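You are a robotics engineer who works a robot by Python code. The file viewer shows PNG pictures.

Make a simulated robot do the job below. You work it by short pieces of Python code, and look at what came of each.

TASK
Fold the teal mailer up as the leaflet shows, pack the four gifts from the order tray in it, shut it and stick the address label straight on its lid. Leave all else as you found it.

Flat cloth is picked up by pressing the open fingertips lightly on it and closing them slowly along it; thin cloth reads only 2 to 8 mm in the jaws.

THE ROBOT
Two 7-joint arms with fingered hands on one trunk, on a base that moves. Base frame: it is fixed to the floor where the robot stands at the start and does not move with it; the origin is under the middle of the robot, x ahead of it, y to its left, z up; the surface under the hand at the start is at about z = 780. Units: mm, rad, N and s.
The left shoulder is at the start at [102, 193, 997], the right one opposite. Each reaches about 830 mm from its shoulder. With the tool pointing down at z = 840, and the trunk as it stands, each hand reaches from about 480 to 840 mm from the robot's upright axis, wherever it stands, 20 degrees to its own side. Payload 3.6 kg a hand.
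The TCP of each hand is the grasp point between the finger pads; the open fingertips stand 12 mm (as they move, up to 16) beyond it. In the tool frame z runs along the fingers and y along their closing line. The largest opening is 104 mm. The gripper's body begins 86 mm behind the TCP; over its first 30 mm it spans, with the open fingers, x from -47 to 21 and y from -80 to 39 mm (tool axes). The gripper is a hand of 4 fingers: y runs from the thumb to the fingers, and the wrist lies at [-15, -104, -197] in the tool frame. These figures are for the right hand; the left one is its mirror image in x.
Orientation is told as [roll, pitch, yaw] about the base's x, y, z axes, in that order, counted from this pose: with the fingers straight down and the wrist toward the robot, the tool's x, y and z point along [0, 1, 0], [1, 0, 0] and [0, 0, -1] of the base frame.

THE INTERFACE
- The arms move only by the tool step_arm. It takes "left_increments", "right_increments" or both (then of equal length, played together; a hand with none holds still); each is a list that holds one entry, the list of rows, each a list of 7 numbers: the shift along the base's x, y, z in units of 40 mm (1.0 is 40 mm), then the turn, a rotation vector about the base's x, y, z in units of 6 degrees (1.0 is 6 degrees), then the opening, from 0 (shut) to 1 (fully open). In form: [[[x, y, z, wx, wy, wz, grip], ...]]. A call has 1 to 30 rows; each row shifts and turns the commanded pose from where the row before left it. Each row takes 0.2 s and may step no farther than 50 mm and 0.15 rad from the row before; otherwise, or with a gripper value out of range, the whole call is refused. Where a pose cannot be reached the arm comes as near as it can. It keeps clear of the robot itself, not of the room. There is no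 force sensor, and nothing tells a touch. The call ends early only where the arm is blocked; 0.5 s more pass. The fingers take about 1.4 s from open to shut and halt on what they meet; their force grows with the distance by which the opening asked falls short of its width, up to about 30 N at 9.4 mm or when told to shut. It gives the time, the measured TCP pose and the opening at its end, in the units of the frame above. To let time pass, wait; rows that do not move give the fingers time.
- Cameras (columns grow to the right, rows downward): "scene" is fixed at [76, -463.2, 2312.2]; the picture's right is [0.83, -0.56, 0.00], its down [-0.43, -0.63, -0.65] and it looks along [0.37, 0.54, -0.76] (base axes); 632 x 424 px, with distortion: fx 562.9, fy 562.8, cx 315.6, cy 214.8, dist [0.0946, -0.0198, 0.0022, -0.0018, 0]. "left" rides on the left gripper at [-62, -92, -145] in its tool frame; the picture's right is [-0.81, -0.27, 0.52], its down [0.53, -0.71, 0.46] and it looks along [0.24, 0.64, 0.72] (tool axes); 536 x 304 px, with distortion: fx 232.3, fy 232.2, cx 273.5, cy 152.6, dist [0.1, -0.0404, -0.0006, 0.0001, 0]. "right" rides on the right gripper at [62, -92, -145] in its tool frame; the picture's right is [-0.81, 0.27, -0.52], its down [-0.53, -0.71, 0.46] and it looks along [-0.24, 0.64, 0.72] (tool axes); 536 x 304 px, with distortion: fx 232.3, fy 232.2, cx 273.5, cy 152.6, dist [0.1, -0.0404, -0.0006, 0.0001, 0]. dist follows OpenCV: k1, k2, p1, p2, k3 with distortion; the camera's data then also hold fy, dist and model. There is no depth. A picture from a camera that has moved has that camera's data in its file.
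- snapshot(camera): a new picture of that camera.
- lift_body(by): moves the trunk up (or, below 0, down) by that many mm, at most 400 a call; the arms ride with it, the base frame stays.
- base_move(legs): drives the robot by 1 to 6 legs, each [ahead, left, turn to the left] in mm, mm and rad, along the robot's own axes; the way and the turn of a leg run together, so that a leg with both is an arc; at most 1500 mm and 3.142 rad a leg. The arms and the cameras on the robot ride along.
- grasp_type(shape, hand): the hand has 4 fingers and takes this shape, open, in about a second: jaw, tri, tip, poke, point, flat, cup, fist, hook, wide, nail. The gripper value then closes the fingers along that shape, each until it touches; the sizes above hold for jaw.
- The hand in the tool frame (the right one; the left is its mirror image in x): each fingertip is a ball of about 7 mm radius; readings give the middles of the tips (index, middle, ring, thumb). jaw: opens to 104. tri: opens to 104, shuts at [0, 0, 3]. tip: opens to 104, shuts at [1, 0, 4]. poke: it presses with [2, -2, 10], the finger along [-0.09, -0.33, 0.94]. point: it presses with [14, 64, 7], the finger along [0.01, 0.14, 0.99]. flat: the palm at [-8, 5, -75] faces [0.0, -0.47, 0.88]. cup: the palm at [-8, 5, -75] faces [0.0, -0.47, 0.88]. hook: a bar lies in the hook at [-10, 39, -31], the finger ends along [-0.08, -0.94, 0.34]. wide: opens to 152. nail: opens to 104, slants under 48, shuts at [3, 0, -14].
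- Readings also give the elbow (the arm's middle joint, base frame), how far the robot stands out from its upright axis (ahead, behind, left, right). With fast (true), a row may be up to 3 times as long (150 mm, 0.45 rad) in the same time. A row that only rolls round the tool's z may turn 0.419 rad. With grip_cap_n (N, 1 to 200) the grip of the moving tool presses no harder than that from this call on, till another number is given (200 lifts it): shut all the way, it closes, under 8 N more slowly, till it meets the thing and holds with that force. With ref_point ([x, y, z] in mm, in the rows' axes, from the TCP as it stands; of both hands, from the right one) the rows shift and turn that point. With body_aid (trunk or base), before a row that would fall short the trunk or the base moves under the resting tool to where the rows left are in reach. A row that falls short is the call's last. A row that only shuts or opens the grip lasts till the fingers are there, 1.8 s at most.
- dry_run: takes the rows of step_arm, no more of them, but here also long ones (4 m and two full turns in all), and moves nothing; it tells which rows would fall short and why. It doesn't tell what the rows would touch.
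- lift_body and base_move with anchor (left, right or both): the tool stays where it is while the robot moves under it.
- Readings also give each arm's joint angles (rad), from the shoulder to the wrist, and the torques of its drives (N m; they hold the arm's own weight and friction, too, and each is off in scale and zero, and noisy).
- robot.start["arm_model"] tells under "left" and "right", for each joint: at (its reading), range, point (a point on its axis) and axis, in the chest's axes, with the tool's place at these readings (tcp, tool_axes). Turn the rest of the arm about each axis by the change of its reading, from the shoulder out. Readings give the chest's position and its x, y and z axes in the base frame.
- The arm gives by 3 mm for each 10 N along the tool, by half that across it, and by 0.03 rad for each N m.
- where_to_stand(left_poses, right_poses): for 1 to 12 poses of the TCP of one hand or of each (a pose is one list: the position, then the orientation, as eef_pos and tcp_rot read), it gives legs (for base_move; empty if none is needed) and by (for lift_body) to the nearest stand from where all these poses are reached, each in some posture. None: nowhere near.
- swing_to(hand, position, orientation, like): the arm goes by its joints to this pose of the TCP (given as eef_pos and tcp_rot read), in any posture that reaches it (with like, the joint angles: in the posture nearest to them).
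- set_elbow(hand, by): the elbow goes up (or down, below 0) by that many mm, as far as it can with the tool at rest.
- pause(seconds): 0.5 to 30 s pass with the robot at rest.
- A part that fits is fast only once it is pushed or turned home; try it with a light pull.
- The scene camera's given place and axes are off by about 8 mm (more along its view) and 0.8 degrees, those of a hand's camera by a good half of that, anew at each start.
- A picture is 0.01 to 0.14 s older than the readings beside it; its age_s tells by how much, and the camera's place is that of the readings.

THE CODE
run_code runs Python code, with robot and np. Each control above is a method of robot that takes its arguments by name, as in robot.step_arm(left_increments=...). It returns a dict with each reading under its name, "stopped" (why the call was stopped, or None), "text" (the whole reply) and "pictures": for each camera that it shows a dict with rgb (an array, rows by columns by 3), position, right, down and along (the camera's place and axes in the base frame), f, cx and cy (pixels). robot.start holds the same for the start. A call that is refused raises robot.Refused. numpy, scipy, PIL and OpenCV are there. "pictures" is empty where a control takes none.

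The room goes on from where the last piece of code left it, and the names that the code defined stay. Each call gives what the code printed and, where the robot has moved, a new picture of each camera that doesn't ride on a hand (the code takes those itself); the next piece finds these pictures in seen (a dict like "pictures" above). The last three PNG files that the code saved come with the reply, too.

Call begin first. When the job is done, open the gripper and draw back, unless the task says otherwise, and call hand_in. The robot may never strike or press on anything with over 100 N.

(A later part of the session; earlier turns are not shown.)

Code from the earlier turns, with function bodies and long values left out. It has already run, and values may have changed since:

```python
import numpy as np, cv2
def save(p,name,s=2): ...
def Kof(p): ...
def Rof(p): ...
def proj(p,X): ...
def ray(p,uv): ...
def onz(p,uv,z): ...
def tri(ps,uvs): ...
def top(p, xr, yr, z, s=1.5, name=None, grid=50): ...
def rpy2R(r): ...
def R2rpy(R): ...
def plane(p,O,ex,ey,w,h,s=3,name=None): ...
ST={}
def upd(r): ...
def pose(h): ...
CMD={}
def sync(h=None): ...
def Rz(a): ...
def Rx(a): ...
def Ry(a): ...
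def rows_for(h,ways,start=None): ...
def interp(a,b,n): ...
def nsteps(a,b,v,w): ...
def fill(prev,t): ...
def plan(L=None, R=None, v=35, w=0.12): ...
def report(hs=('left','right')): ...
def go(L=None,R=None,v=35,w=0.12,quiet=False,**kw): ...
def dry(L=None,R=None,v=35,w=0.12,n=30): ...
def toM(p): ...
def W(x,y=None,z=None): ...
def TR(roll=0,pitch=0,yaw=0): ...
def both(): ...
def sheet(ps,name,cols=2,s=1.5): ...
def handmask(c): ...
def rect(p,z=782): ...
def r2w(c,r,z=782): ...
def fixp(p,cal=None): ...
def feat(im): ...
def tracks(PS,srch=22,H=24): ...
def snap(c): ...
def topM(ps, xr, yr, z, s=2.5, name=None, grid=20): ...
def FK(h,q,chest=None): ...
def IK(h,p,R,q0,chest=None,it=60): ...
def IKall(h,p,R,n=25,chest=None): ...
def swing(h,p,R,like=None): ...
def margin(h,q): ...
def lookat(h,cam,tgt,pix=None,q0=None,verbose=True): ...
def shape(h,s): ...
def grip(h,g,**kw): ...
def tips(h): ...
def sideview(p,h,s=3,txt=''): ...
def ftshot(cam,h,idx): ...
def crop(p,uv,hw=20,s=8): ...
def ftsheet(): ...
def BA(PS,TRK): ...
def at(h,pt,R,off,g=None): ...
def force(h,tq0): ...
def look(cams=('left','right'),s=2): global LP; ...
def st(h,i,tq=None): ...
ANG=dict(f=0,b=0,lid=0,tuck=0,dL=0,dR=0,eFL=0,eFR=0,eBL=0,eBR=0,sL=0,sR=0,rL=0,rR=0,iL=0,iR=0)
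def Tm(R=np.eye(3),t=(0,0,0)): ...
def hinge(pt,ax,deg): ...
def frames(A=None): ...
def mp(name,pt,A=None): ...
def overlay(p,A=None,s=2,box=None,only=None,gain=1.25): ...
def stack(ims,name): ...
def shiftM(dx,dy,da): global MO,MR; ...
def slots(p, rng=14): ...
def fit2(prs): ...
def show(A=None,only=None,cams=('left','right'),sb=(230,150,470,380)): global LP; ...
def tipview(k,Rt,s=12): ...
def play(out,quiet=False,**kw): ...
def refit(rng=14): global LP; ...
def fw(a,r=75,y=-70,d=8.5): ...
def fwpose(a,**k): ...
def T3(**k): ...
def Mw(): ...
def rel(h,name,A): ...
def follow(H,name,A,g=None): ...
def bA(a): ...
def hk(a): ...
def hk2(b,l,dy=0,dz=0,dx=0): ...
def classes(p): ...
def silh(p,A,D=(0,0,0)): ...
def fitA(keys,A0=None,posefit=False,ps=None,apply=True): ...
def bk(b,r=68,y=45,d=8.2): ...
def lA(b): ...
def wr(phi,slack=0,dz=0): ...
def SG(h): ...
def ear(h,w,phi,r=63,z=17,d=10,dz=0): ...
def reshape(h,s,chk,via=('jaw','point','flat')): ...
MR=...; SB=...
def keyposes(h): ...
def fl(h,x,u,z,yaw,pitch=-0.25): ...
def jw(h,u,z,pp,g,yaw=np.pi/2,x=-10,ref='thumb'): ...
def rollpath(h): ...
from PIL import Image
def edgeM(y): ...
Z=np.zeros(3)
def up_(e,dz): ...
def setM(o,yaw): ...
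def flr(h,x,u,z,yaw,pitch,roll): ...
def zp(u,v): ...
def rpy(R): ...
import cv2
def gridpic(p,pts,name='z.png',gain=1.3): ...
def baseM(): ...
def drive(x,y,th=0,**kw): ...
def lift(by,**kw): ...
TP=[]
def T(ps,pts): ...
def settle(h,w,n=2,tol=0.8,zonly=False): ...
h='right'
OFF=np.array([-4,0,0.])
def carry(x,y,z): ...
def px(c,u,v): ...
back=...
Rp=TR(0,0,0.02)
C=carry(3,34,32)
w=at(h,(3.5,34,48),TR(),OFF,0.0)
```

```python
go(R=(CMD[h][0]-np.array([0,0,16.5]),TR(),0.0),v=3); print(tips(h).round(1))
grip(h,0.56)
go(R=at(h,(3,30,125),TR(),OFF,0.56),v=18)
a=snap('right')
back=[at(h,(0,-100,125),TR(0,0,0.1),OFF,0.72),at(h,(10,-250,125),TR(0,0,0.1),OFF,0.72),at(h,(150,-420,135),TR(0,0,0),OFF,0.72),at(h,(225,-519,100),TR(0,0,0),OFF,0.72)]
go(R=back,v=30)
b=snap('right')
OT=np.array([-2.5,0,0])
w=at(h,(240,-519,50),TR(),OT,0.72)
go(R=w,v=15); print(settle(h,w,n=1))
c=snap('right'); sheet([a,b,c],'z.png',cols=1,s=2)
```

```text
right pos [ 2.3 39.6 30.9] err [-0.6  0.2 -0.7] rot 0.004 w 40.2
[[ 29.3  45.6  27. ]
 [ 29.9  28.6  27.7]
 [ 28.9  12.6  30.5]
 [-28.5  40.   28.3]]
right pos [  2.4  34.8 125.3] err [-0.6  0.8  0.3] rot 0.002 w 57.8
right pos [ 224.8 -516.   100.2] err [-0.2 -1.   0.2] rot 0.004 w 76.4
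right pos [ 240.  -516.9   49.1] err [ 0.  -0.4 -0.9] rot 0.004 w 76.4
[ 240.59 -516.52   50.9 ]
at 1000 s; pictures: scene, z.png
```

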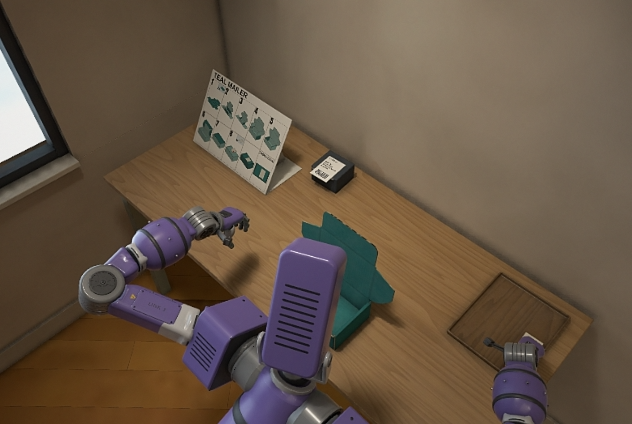

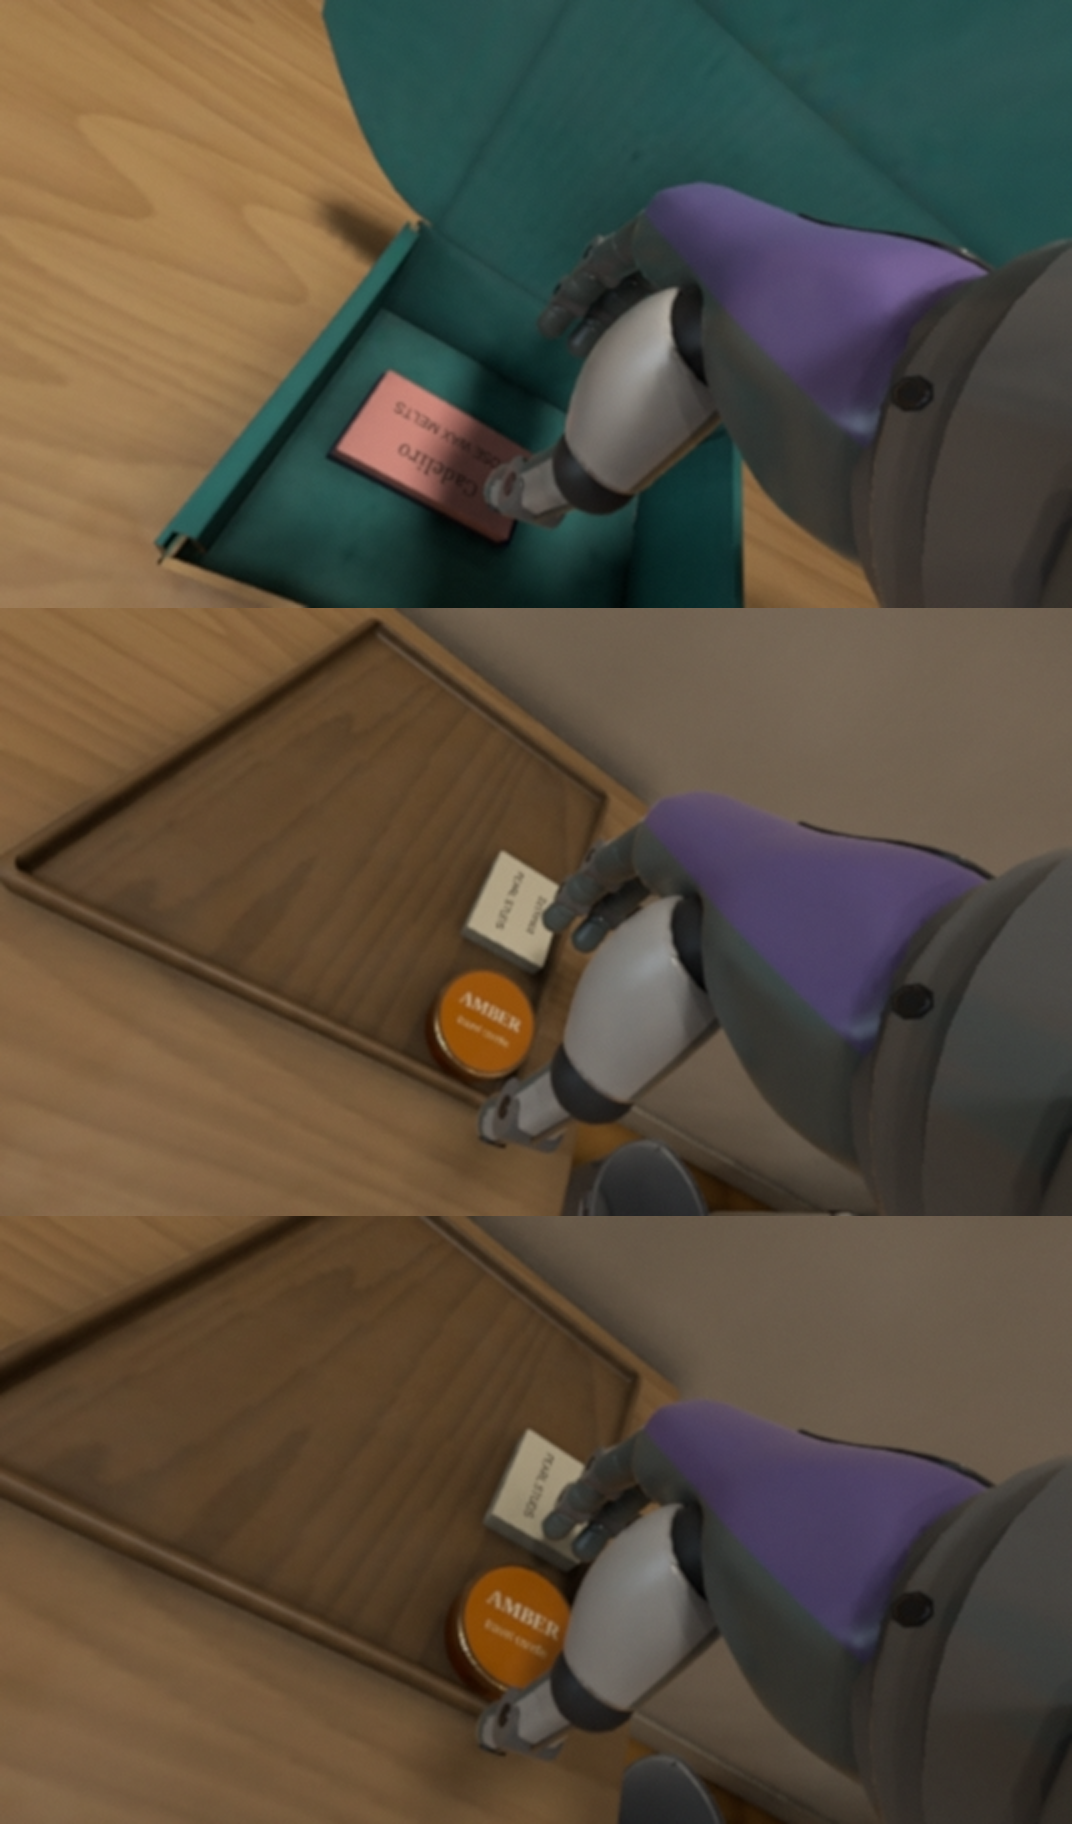

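```python
def TT(*obs):
    X,e=tri([o[0] for o in obs],[(o[1]/2-0.25,(o[2]%608)/2-0.25) for o in obs]); return toM(X).round(1),np.round(e,1)
print('cream FL',TT((b,466,927),(c,490,1510),(TP[0],399,211),(TP[1],219,955),(TP[2],312,1777)))
print('cream BL',TT((b,502,851),(c,531,1430),(TP[0],446,166),(TP[1],304,852),(TP[2],387,1636)))
print('cream FR',TT((b,540,962),(TP[0],462,259),(TP[1],331,1005),(TP[2],418,1815)))
print('AMBER',TT((b,491,1012),(c,522,1615),(TP[0],406,277),(TP[1],210,1077)))
print('rim BL',TT((b,378,622),(TP[2],252,1316)))
print('rim BR',TT((b,605,796),(c,638,1376),(TP[0],560,147),(TP[1],495,778),(TP[2],556,1515)))
for z in (27,33):
    topM([b,c,TP[0],TP[1]],(190,380),(-570,-460),781+z,s=4,name=f'z{z}.png',grid=10)
stack([Image.open('z27.png'),Image.open('z33.png')],'z.png') if False else None
A_=np.hstack([np.array(Image.open('z27.png')),np.array(Image.open('z33.png'))]); Image.fromarray(A_).save('z.png')
```

```text
cream FL (array([ 293.5, -485.5,   20. ]), array([1.2, 2.3, 1.3, 1.8, 1.1]))
cream BL (array([ 362.2, -483.2,   20.7]), array([1.4, 0.8, 1.6, 1.1, 0.4]))
cream FR (array([ 296. , -539.4,   20.5]), array([3.4, 1.2, 2. , 1. ]))
AMBER (array([ 247.8, -518.3,   26.5]), array([0.5, 1.2, 1.3, 1. ]))
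rim BL (array([ 497.1, -315. ,   16.4]), array([0.1, 0.1]))
rim BR (array([ 501.6, -545.1,   15.7]), array([2.7, 1.9, 1.6, 1. , 2.4]))
at 1000 s; pictures: z27.png, z33.png, z.png
```

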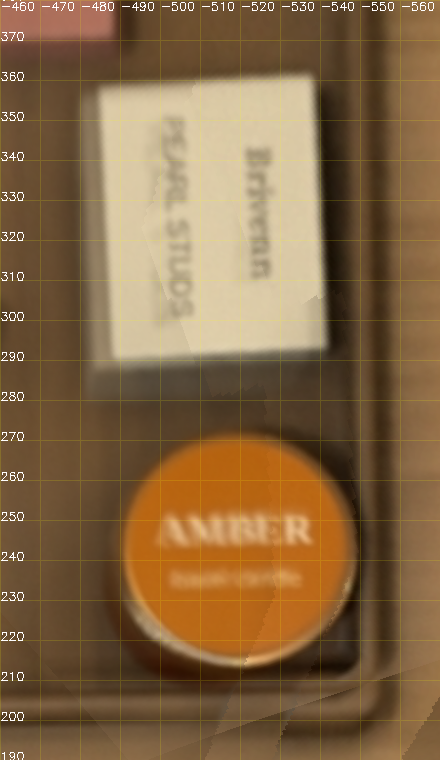

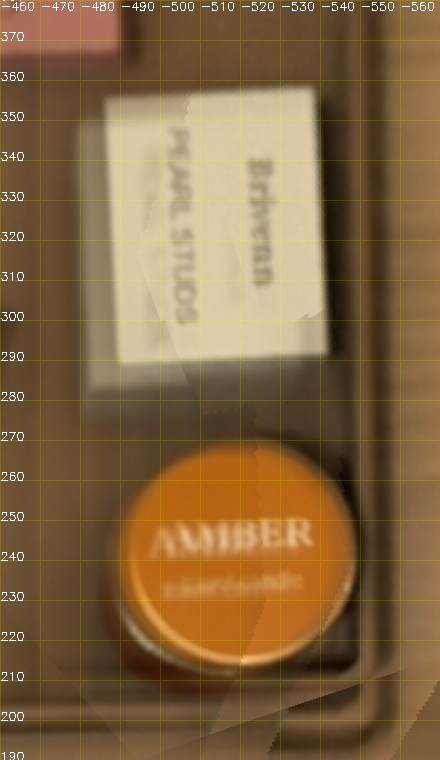

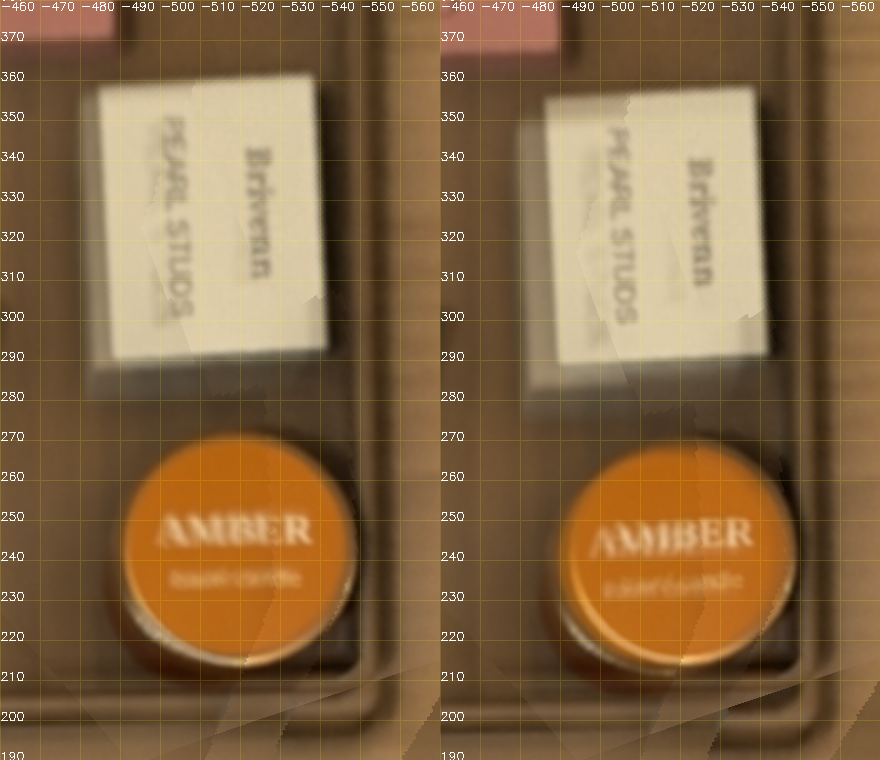

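```python
OC=np.array([-8.5,0,0]); Rc=TR(0,0,0.04)
w=at(h,(329,-511.5,36),Rc,OC,0.78)
go(R=[at(h,(250,-515,65),TR(),OC,0.78),at(h,(329,-511.5,62),Rc,OC,0.78),w],v=18); print(settle(h,w,n=1))
go(R=(CMD[h][0]-np.array([0,0,toM(np.array(ST['right_eef_pos']))[2]-17]),Rc,0.78),v=4); print(tips(h).round(1))
a=snap('right')
grip(h,0.0,grip_cap_n=14); print(ST['right_width'],tips(h).round(1)); ZP=toM(np.array(ST['right_eef_pos']))[2]
go(R=(CMD[h][0]+np.array([0,0,35]),Rc,0.0),v=6); b=snap('right')
sheet([a,b],'z.png',cols=1,s=2)
```

```text
right pos [ 328.3 -502.6   36.1] err [-0.4  0.4  0.1] rot 0.006 w 83.0
[ 328.29 -502.58   36.1 ]
right pos [ 329.3 -503.2   18.1] err [ 0.6 -0.2  1.2] rot 0.006 w 82.9
[[ 375.6 -494.9   14. ]
 [ 376.8 -512.6   13.3]
 [ 378.6 -528.5   17.5]
 [ 280.3 -505.    14.9]]
70.7 [[ 367.2 -496.1   14.5]
 [ 368.5 -512.8   14.6]
 [ 369.5 -529.8   17.2]
 [ 283.7 -505.2   14.9]]
right pos [ 329.3 -502.6   52. ] err [0.7 0.4 0.1] rot 0.006 w 64.9
at 1007 s; pictures: scene, z.png
```

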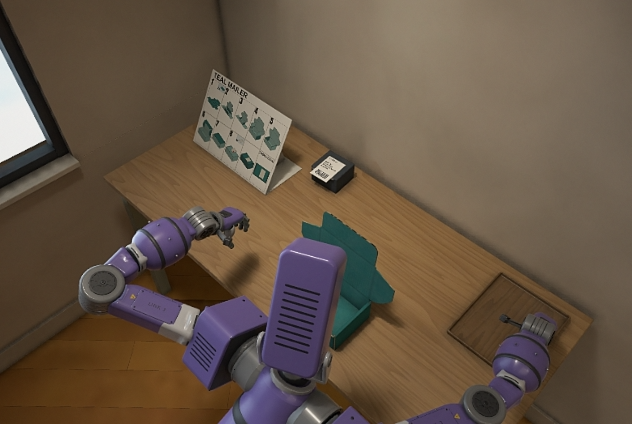

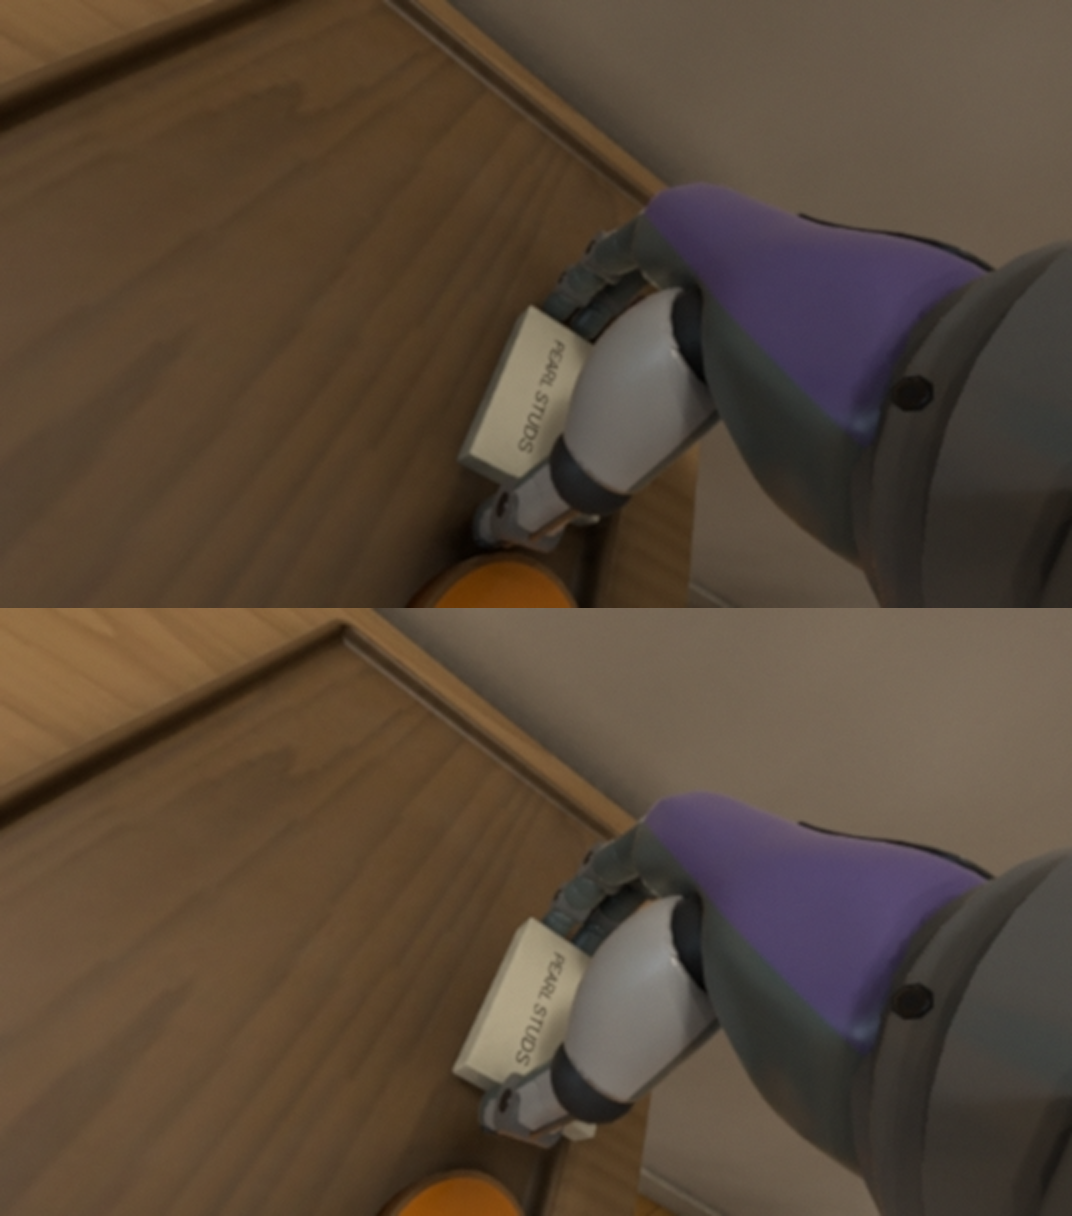

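```python
go(R=at(h,(280,-480,125),TR(),OC,0.0),v=18)
C=[at(h,(150,-380,135),TR(0,0,0),OFF),at(h,(10,-250,125),TR(0,0,0.1),OFF),at(h,(3,-58,120),TR(),OC)]
go(R=C,v=22,w=0.08); print(ST['right_width'],np.array(ST['right_fingertips']))
w=at(h,(3,-58,40),TR(),OC,0.0)
go(R=w,v=15); print(settle(h,w,n=1), toM(np.array(ST['right_elbow'])))
show(ANG,sb=SB)
```

```text
right pos [ 280.5 -472.2  124.9] err [ 0.5 -0.7 -0.1] rot 0.005 w 64.9
right pos [  2.5 -49.3 119.4] err [-0.5  0.2 -0.6] rot 0.001 w 64.5
64.5 [[  5.8  37.    3.9]
 [-10.8  36.9   3.4]
 [-28.   36.7   0.3]
 [  0.7 -42.3   2.4]]
right pos [  3.3 -49.   39.5] err [ 0.3  0.5 -0.5] rot 0.003 w 64.5
[  3.33 -49.05  39.7 ] [ -44.47 -347.93  251.6 ]
at 1016 s; pictures: scene, hands.png, sc.png
```

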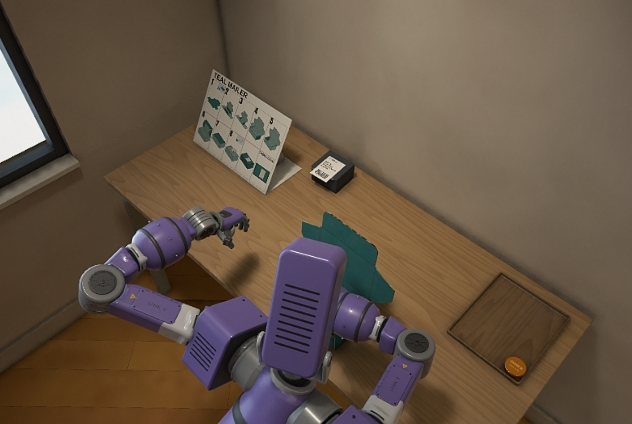

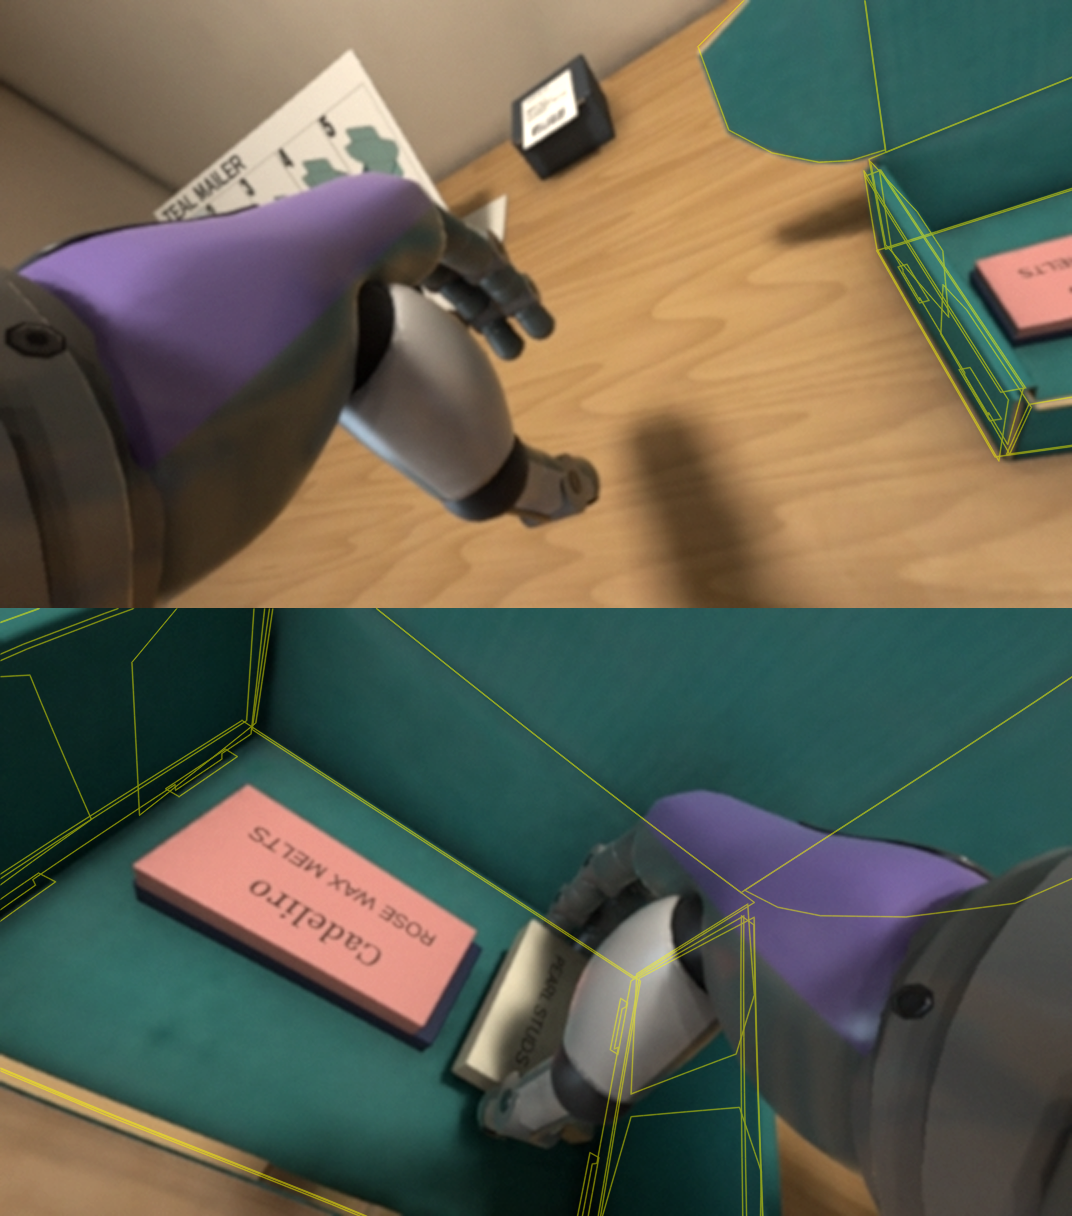

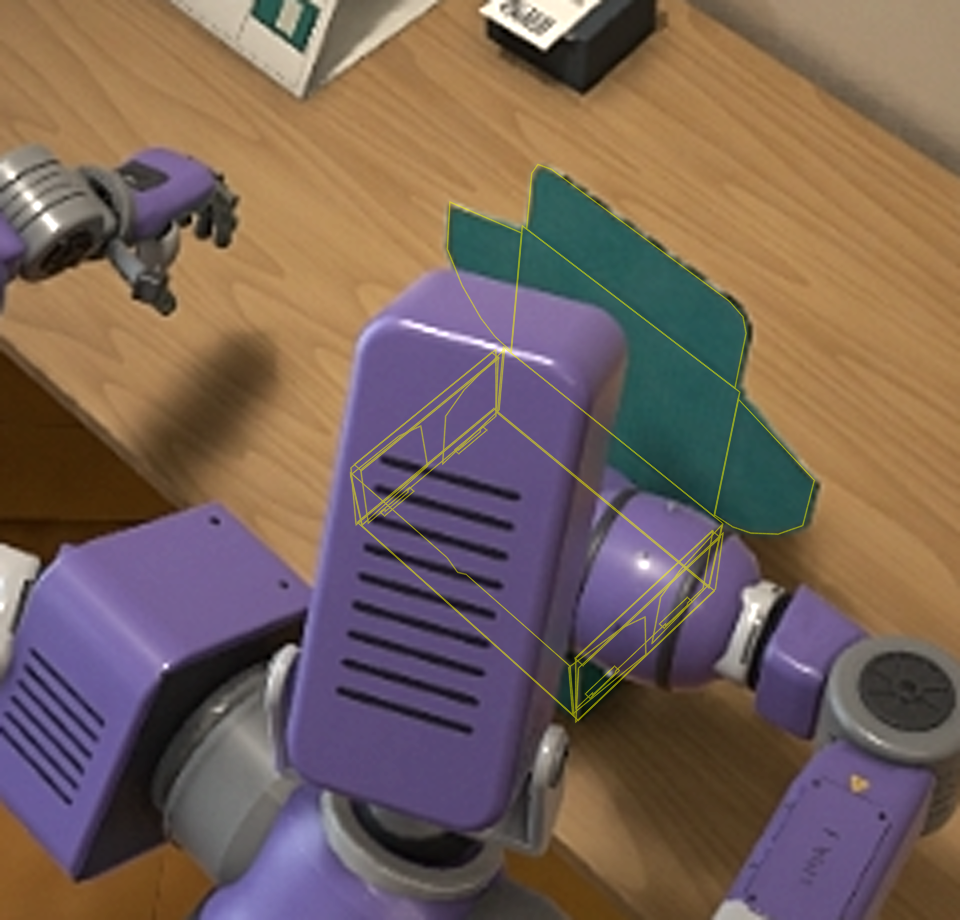

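```python
go(R=(CMD[h][0]-np.array([0,0,toM(np.array(ST['right_eef_pos']))[2]-16.8]),TR(),0.0),v=3.5); print(tips(h).round(1))
grip(h,0.77)
go(R=at(h,(2,-55,125),TR(),OC,0.77),v=15)
a=snap('right')
Rt=TR(0,0,0.785); THo=np.array([0,-(8+52*0.85),2.5])
dg=np.array([1,1,0])/np.sqrt(2); c0=np.array([243,-519.5,0])
w=at(h,c0-46*dg+[0,0,45],Rt,THo,0.85)
go(R=[at(h,(10,-250,125),TR(0,0,0.1),OFF,0.85),at(h,(150,-420,135),TR(0,0,0.3),OFF,0.85),(w[0]+[0,0,30],Rt,0.85),w],v=30); print(settle(h,w,n=1),tips(h).round(1))
go(R=(CMD[h][0]-np.array([0,0,tips(h)[3][2]-24.3]),Rt,0.85),v=5); print(tips(h).round(1))
b=snap('right')
go(R=(CMD[h][0]+MR@dg*52,Rt,0.85),v=5); print(tips(h).round(1))
c=snap('right'); sheet([a,b,c],'z.png',cols=1,s=2)
```

```text
right pos [  1.4 -48.9  17.7] err [-1.2  1.2  0.1] rot 0.003 w 65.4
[[ 39.3 -44.2  13.5]
 [ 38.5 -59.   14.3]
 [ 37.9 -76.8  17.8]
 [-40.1 -48.3  14.7]]
right pos [  2.5 -46.4 123.8] err [ 0.5  0.1 -1.2] rot 0.003 w 82.2
right pos [ 246.9 -517.8   46.8] err [-0.5 -2.6 -0.7] rot 0.002 w 89.1
[ 247.46 -512.67   47.8 ] [[ 279.4 -472.3   43.6]
 [ 291.2 -484.3   43.8]
 [ 302.5 -494.7   47.1]
 [ 210.9 -549.1   44.8]]
right pos [ 249.3 -512.9   26.3] err [ 1.4 -0.4 -1.4] rot 0.002 w 89.1
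[[ 281.2 -472.6   22.1]
 [ 293.  -484.5   22.3]
 [ 304.4 -495.    25.6]
 [ 212.8 -549.3   23.3]]
right pos [ 284.8 -474.    26.7] err [ 0.1  1.7 -1. ] rot 0.002 w 89.1
[[ 316.7 -433.6   22.5]
 [ 328.5 -445.6   22.7]
 [ 339.8 -456.1   26. ]
 [ 248.2 -510.4   23.7]]
at 1030 s; pictures: scene, z.png
```

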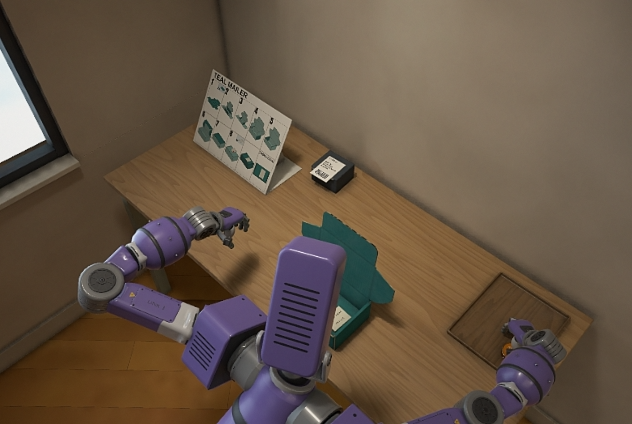

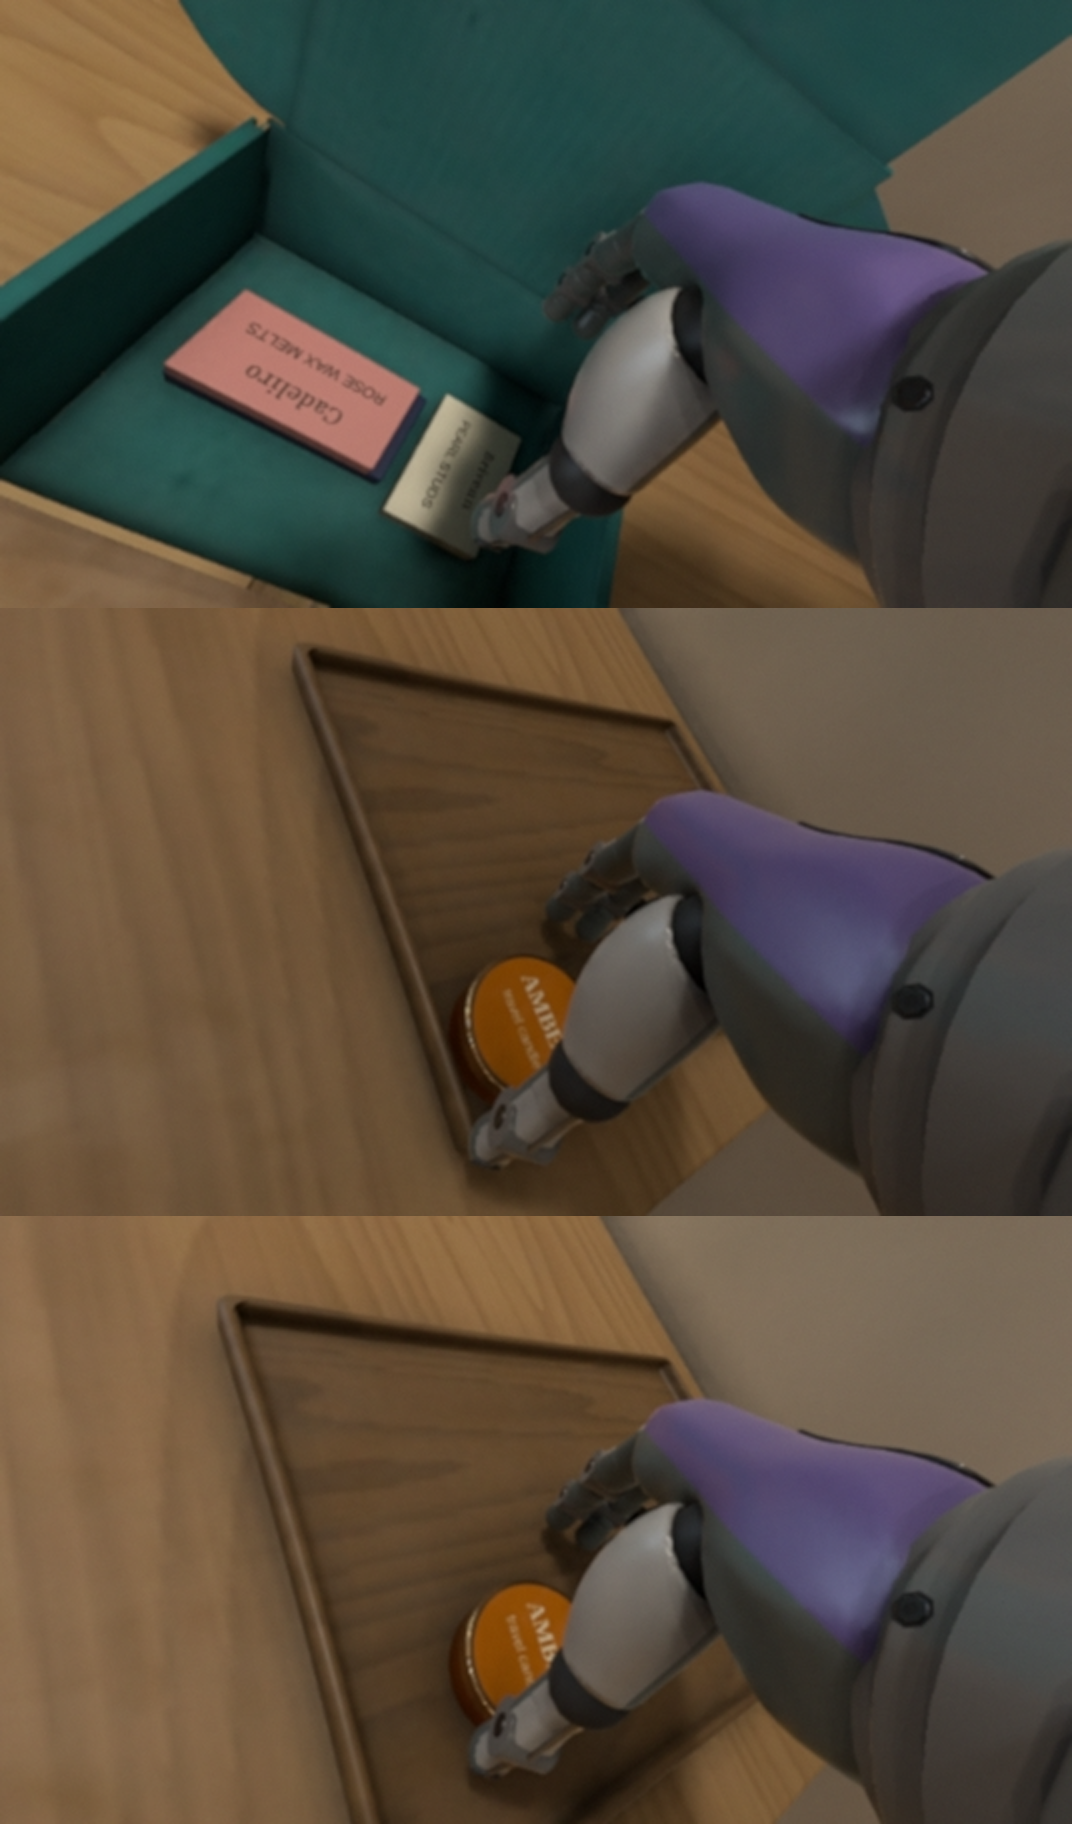

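```python
go(R=(CMD[h][0]-MR@dg*10+[0,0,25],Rt,0.85),v=10)
d=snap('right')
def tincentre(p,z=26):
    rgb=p['rgb'].astype(float); m=(rgb[...,0]>1.45*rgb[...,1])&(rgb[...,2]<0.27*rgb[...,0])&(rgb[...,0]>110)
    m=cv2.morphologyEx(m.astype('uint8'),cv2.MORPH_CLOSE,np.ones((5,5),'uint8'))
    cs,_=cv2.findContours(m,cv2.RETR_EXTERNAL,cv2.CHAIN_APPROX_NONE); cc=max(cs,key=cv2.contourArea)[:,0,:].astype(float)
    X=toM(onz(p,cc,781+z))[:,:2]
    from scipy.optimize import least_squares
    s=least_squares(lambda c_:np.linalg.norm(X-c_,axis=1)-27.5,X.mean(0),loss='cauchy',f_scale=1.0)
    return s.x,np.mean(np.abs(s.fun)<2)
print(tincentre(b),tincentre(c),tincentre(d))
topM([d],(220,330),(-540,-430),781+26,s=5,name='z.png',grid=10)
```

```text
right pos [ 277.5 -483.1   50.3] err [-0.1 -0.3 -2.4] rot 0.001 w 89.1
(array([ 244.82, -520.99]), np.float64(0.415)) (array([ 266.22, -472.52]), np.float64(0.2677595628415301)) (array([ 276.55, -490.58]), np.float64(0.6730769230769231))
at 1031 s; pictures: scene, z.png
```

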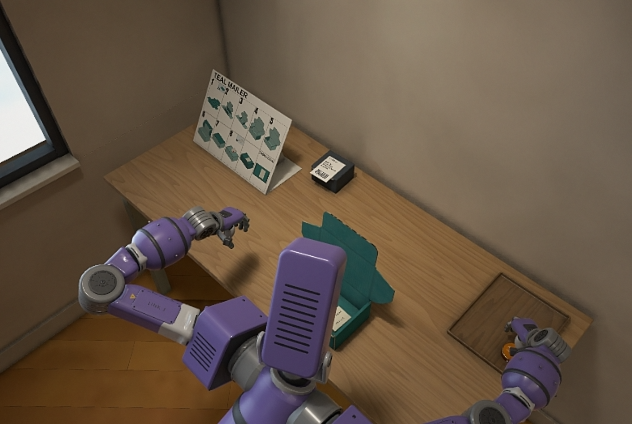

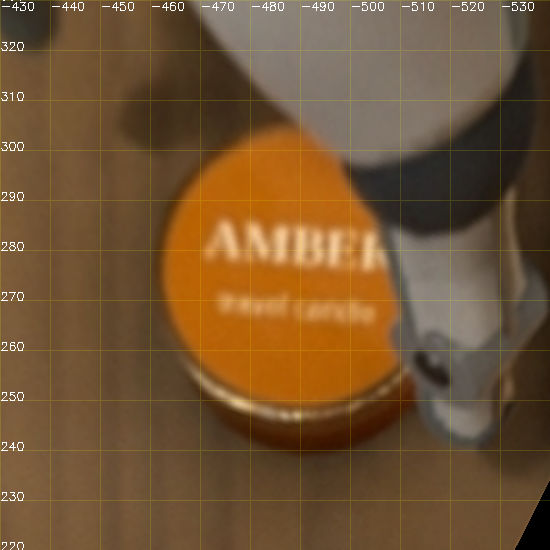

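```python
Rt=TR(0,0,0.4)
w=at(h,(275.7,-490.5,44),Rt,OT,0.72)
go(R=w,v=12); print(settle(h,w,n=2,tol=1.2))
go(R=(CMD[h][0]-np.array([0,0,toM(np.array(ST['right_eef_pos']))[2]-18]),Rt,0.72),v=5); print(tips(h).round(1))
a=snap('right')
grip(h,0.0,grip_cap_n=14); print(ST['right_width'],tips(h).round(1)); ZP=toM(np.array(ST['right_eef_pos']))[2]
go(R=(CMD[h][0]+np.array([0,0,30]),Rt,0.0),v=6); b=snap('right'); print(np.array(ST['right_fingertips']))
sheet([a,b],'z.png',cols=1,s=2)
```

```text
right pos [ 275.1 -487.    41.7] err [ 0.4  1.2 -2.3] rot 0.005 w 75.7
[ 274.8  -487.45   43.6 ]
right pos [ 273.6 -487.5   18.1] err [-1.1  0.9 -1.3] rot 0.007 w 75.5
[[ 312.6 -464.2   13.6]
 [ 318.4 -480.4   14.4]
 [ 327.  -494.5   17.7]
 [ 232.5 -505.8   15.3]]
49.9 [[ 301.2 -469.4   14.2]
 [ 306.6 -485.    14.4]
 [ 308.  -503.    18.6]
 [ 242.6 -500.8   15.6]]
right pos [ 272.6 -487.8   47.2] err [-2.   0.6 -2.2] rot 0.006 w 49.3
[[  7.2  32.    4.3]
 [-10.7  31.4   3.8]
 [-27.3  25.2   0.4]
 [  0.1 -33.6   2.6]]
at 1038 s; pictures: scene, z.png
```

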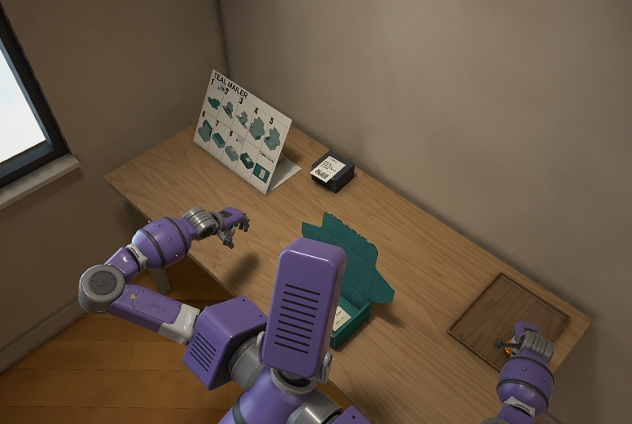

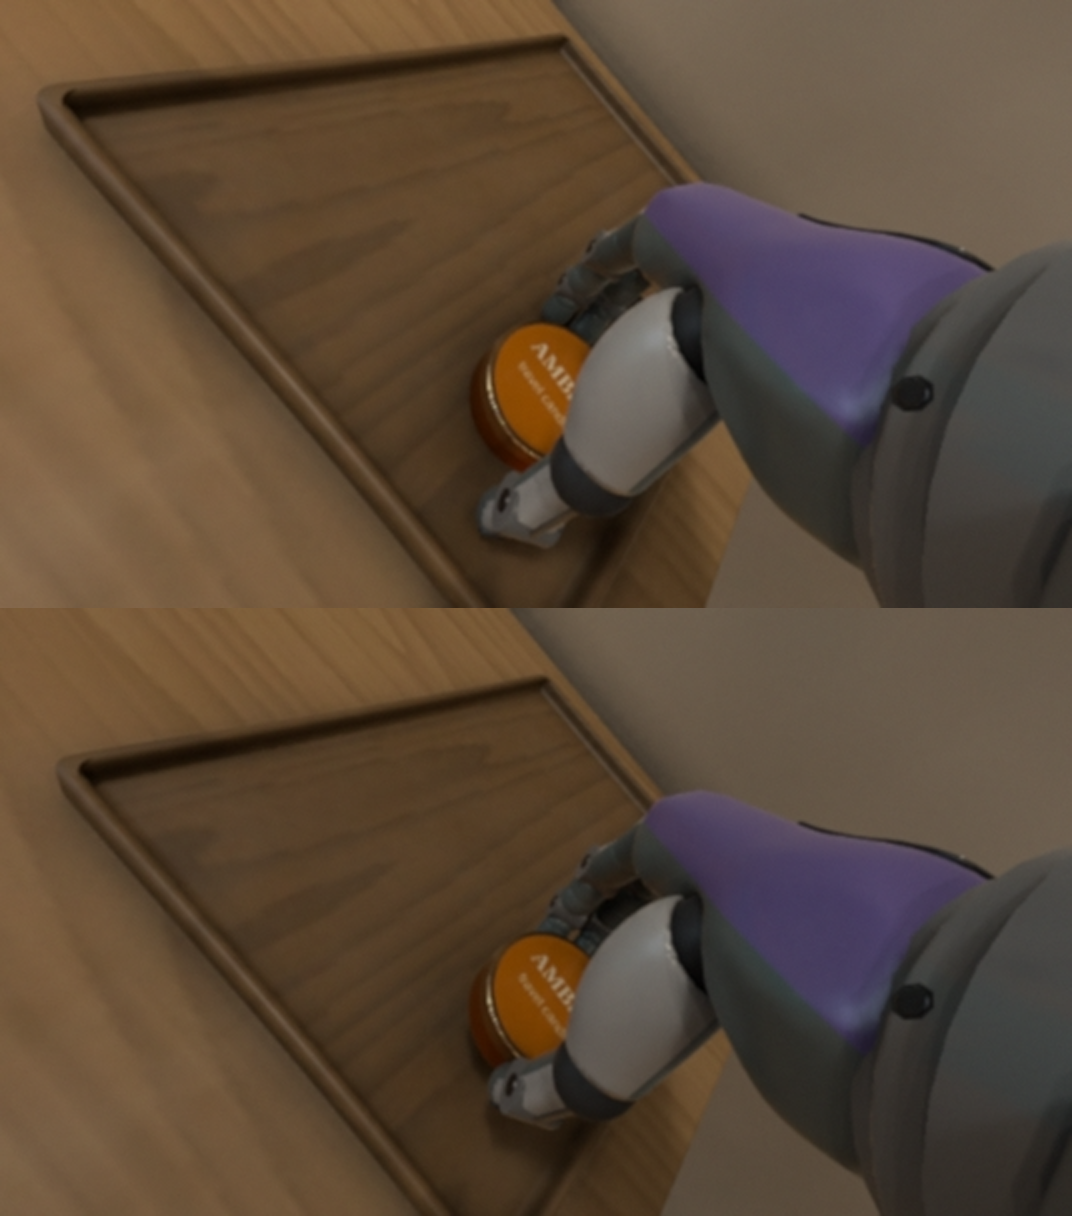

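```python
go(R=at(h,(240,-460,125),TR(0,0,0.2),OT,0.0),v=18)
C=[at(h,(150,-380,135),TR(0,0,0),OFF),at(h,(10,-250,125),TR(0,0,0.1),OFF),at(h,(1,-57,122),TR(),OT)]
go(R=C,v=22,w=0.08); print(ST['right_width'])
w=at(h,(1,-57,52),TR(),OT,0.0)
go(R=w,v=15); print(settle(h,w,n=1))
a=snap('right')
go(R=(CMD[h][0]-np.array([0,0,toM(np.array(ST['right_eef_pos']))[2]-33.5]),TR(),0.0),v=3); print(tips(h).round(1))
grip(h,0.68)
go(R=at(h,(1,-57,125),TR(),OT,0.68),v=15)
go(R=at(h,(-40,-170,150),TR(0,0,0.2),Z,0.68),v=25)
show(ANG,sb=SB); save(a,'z.png')
```

```text
right pos [ 239.4 -457.1  121.4] err [-0.1  0.5 -3.6] rot 0.004 w 49.2
right pos [  0.1 -53.7 119.2] err [-0.9  0.8 -2.8] rot 0.004 w 49.3
49.3
right pos [  0.6 -56.7  51. ] err [-0.4 -2.2 -1. ] rot 0.005 w 48.2
[  0.56 -52.28  51.5 ]
right pos [  2.1 -52.4  33. ] err [ 0.7 -0.  -2. ] rot 0.005 w 48.2
[[ 34.3 -47.7  28.6]
 [ 33.5 -63.   29.2]
 [ 27.4 -79.6  32.7]
 [-31.2 -50.7  30.1]]
right pos [  1.6 -54.9 125.2] err [ 0.6 -0.4  0.2] rot 0.005 w 72.2
right pos [ -41.1 -170.   149.9] err [-1.1  0.  -0.1] rot 0.003 w 72.2
at 1053 s; pictures: scene, hands.png, sc.png, z.png
```

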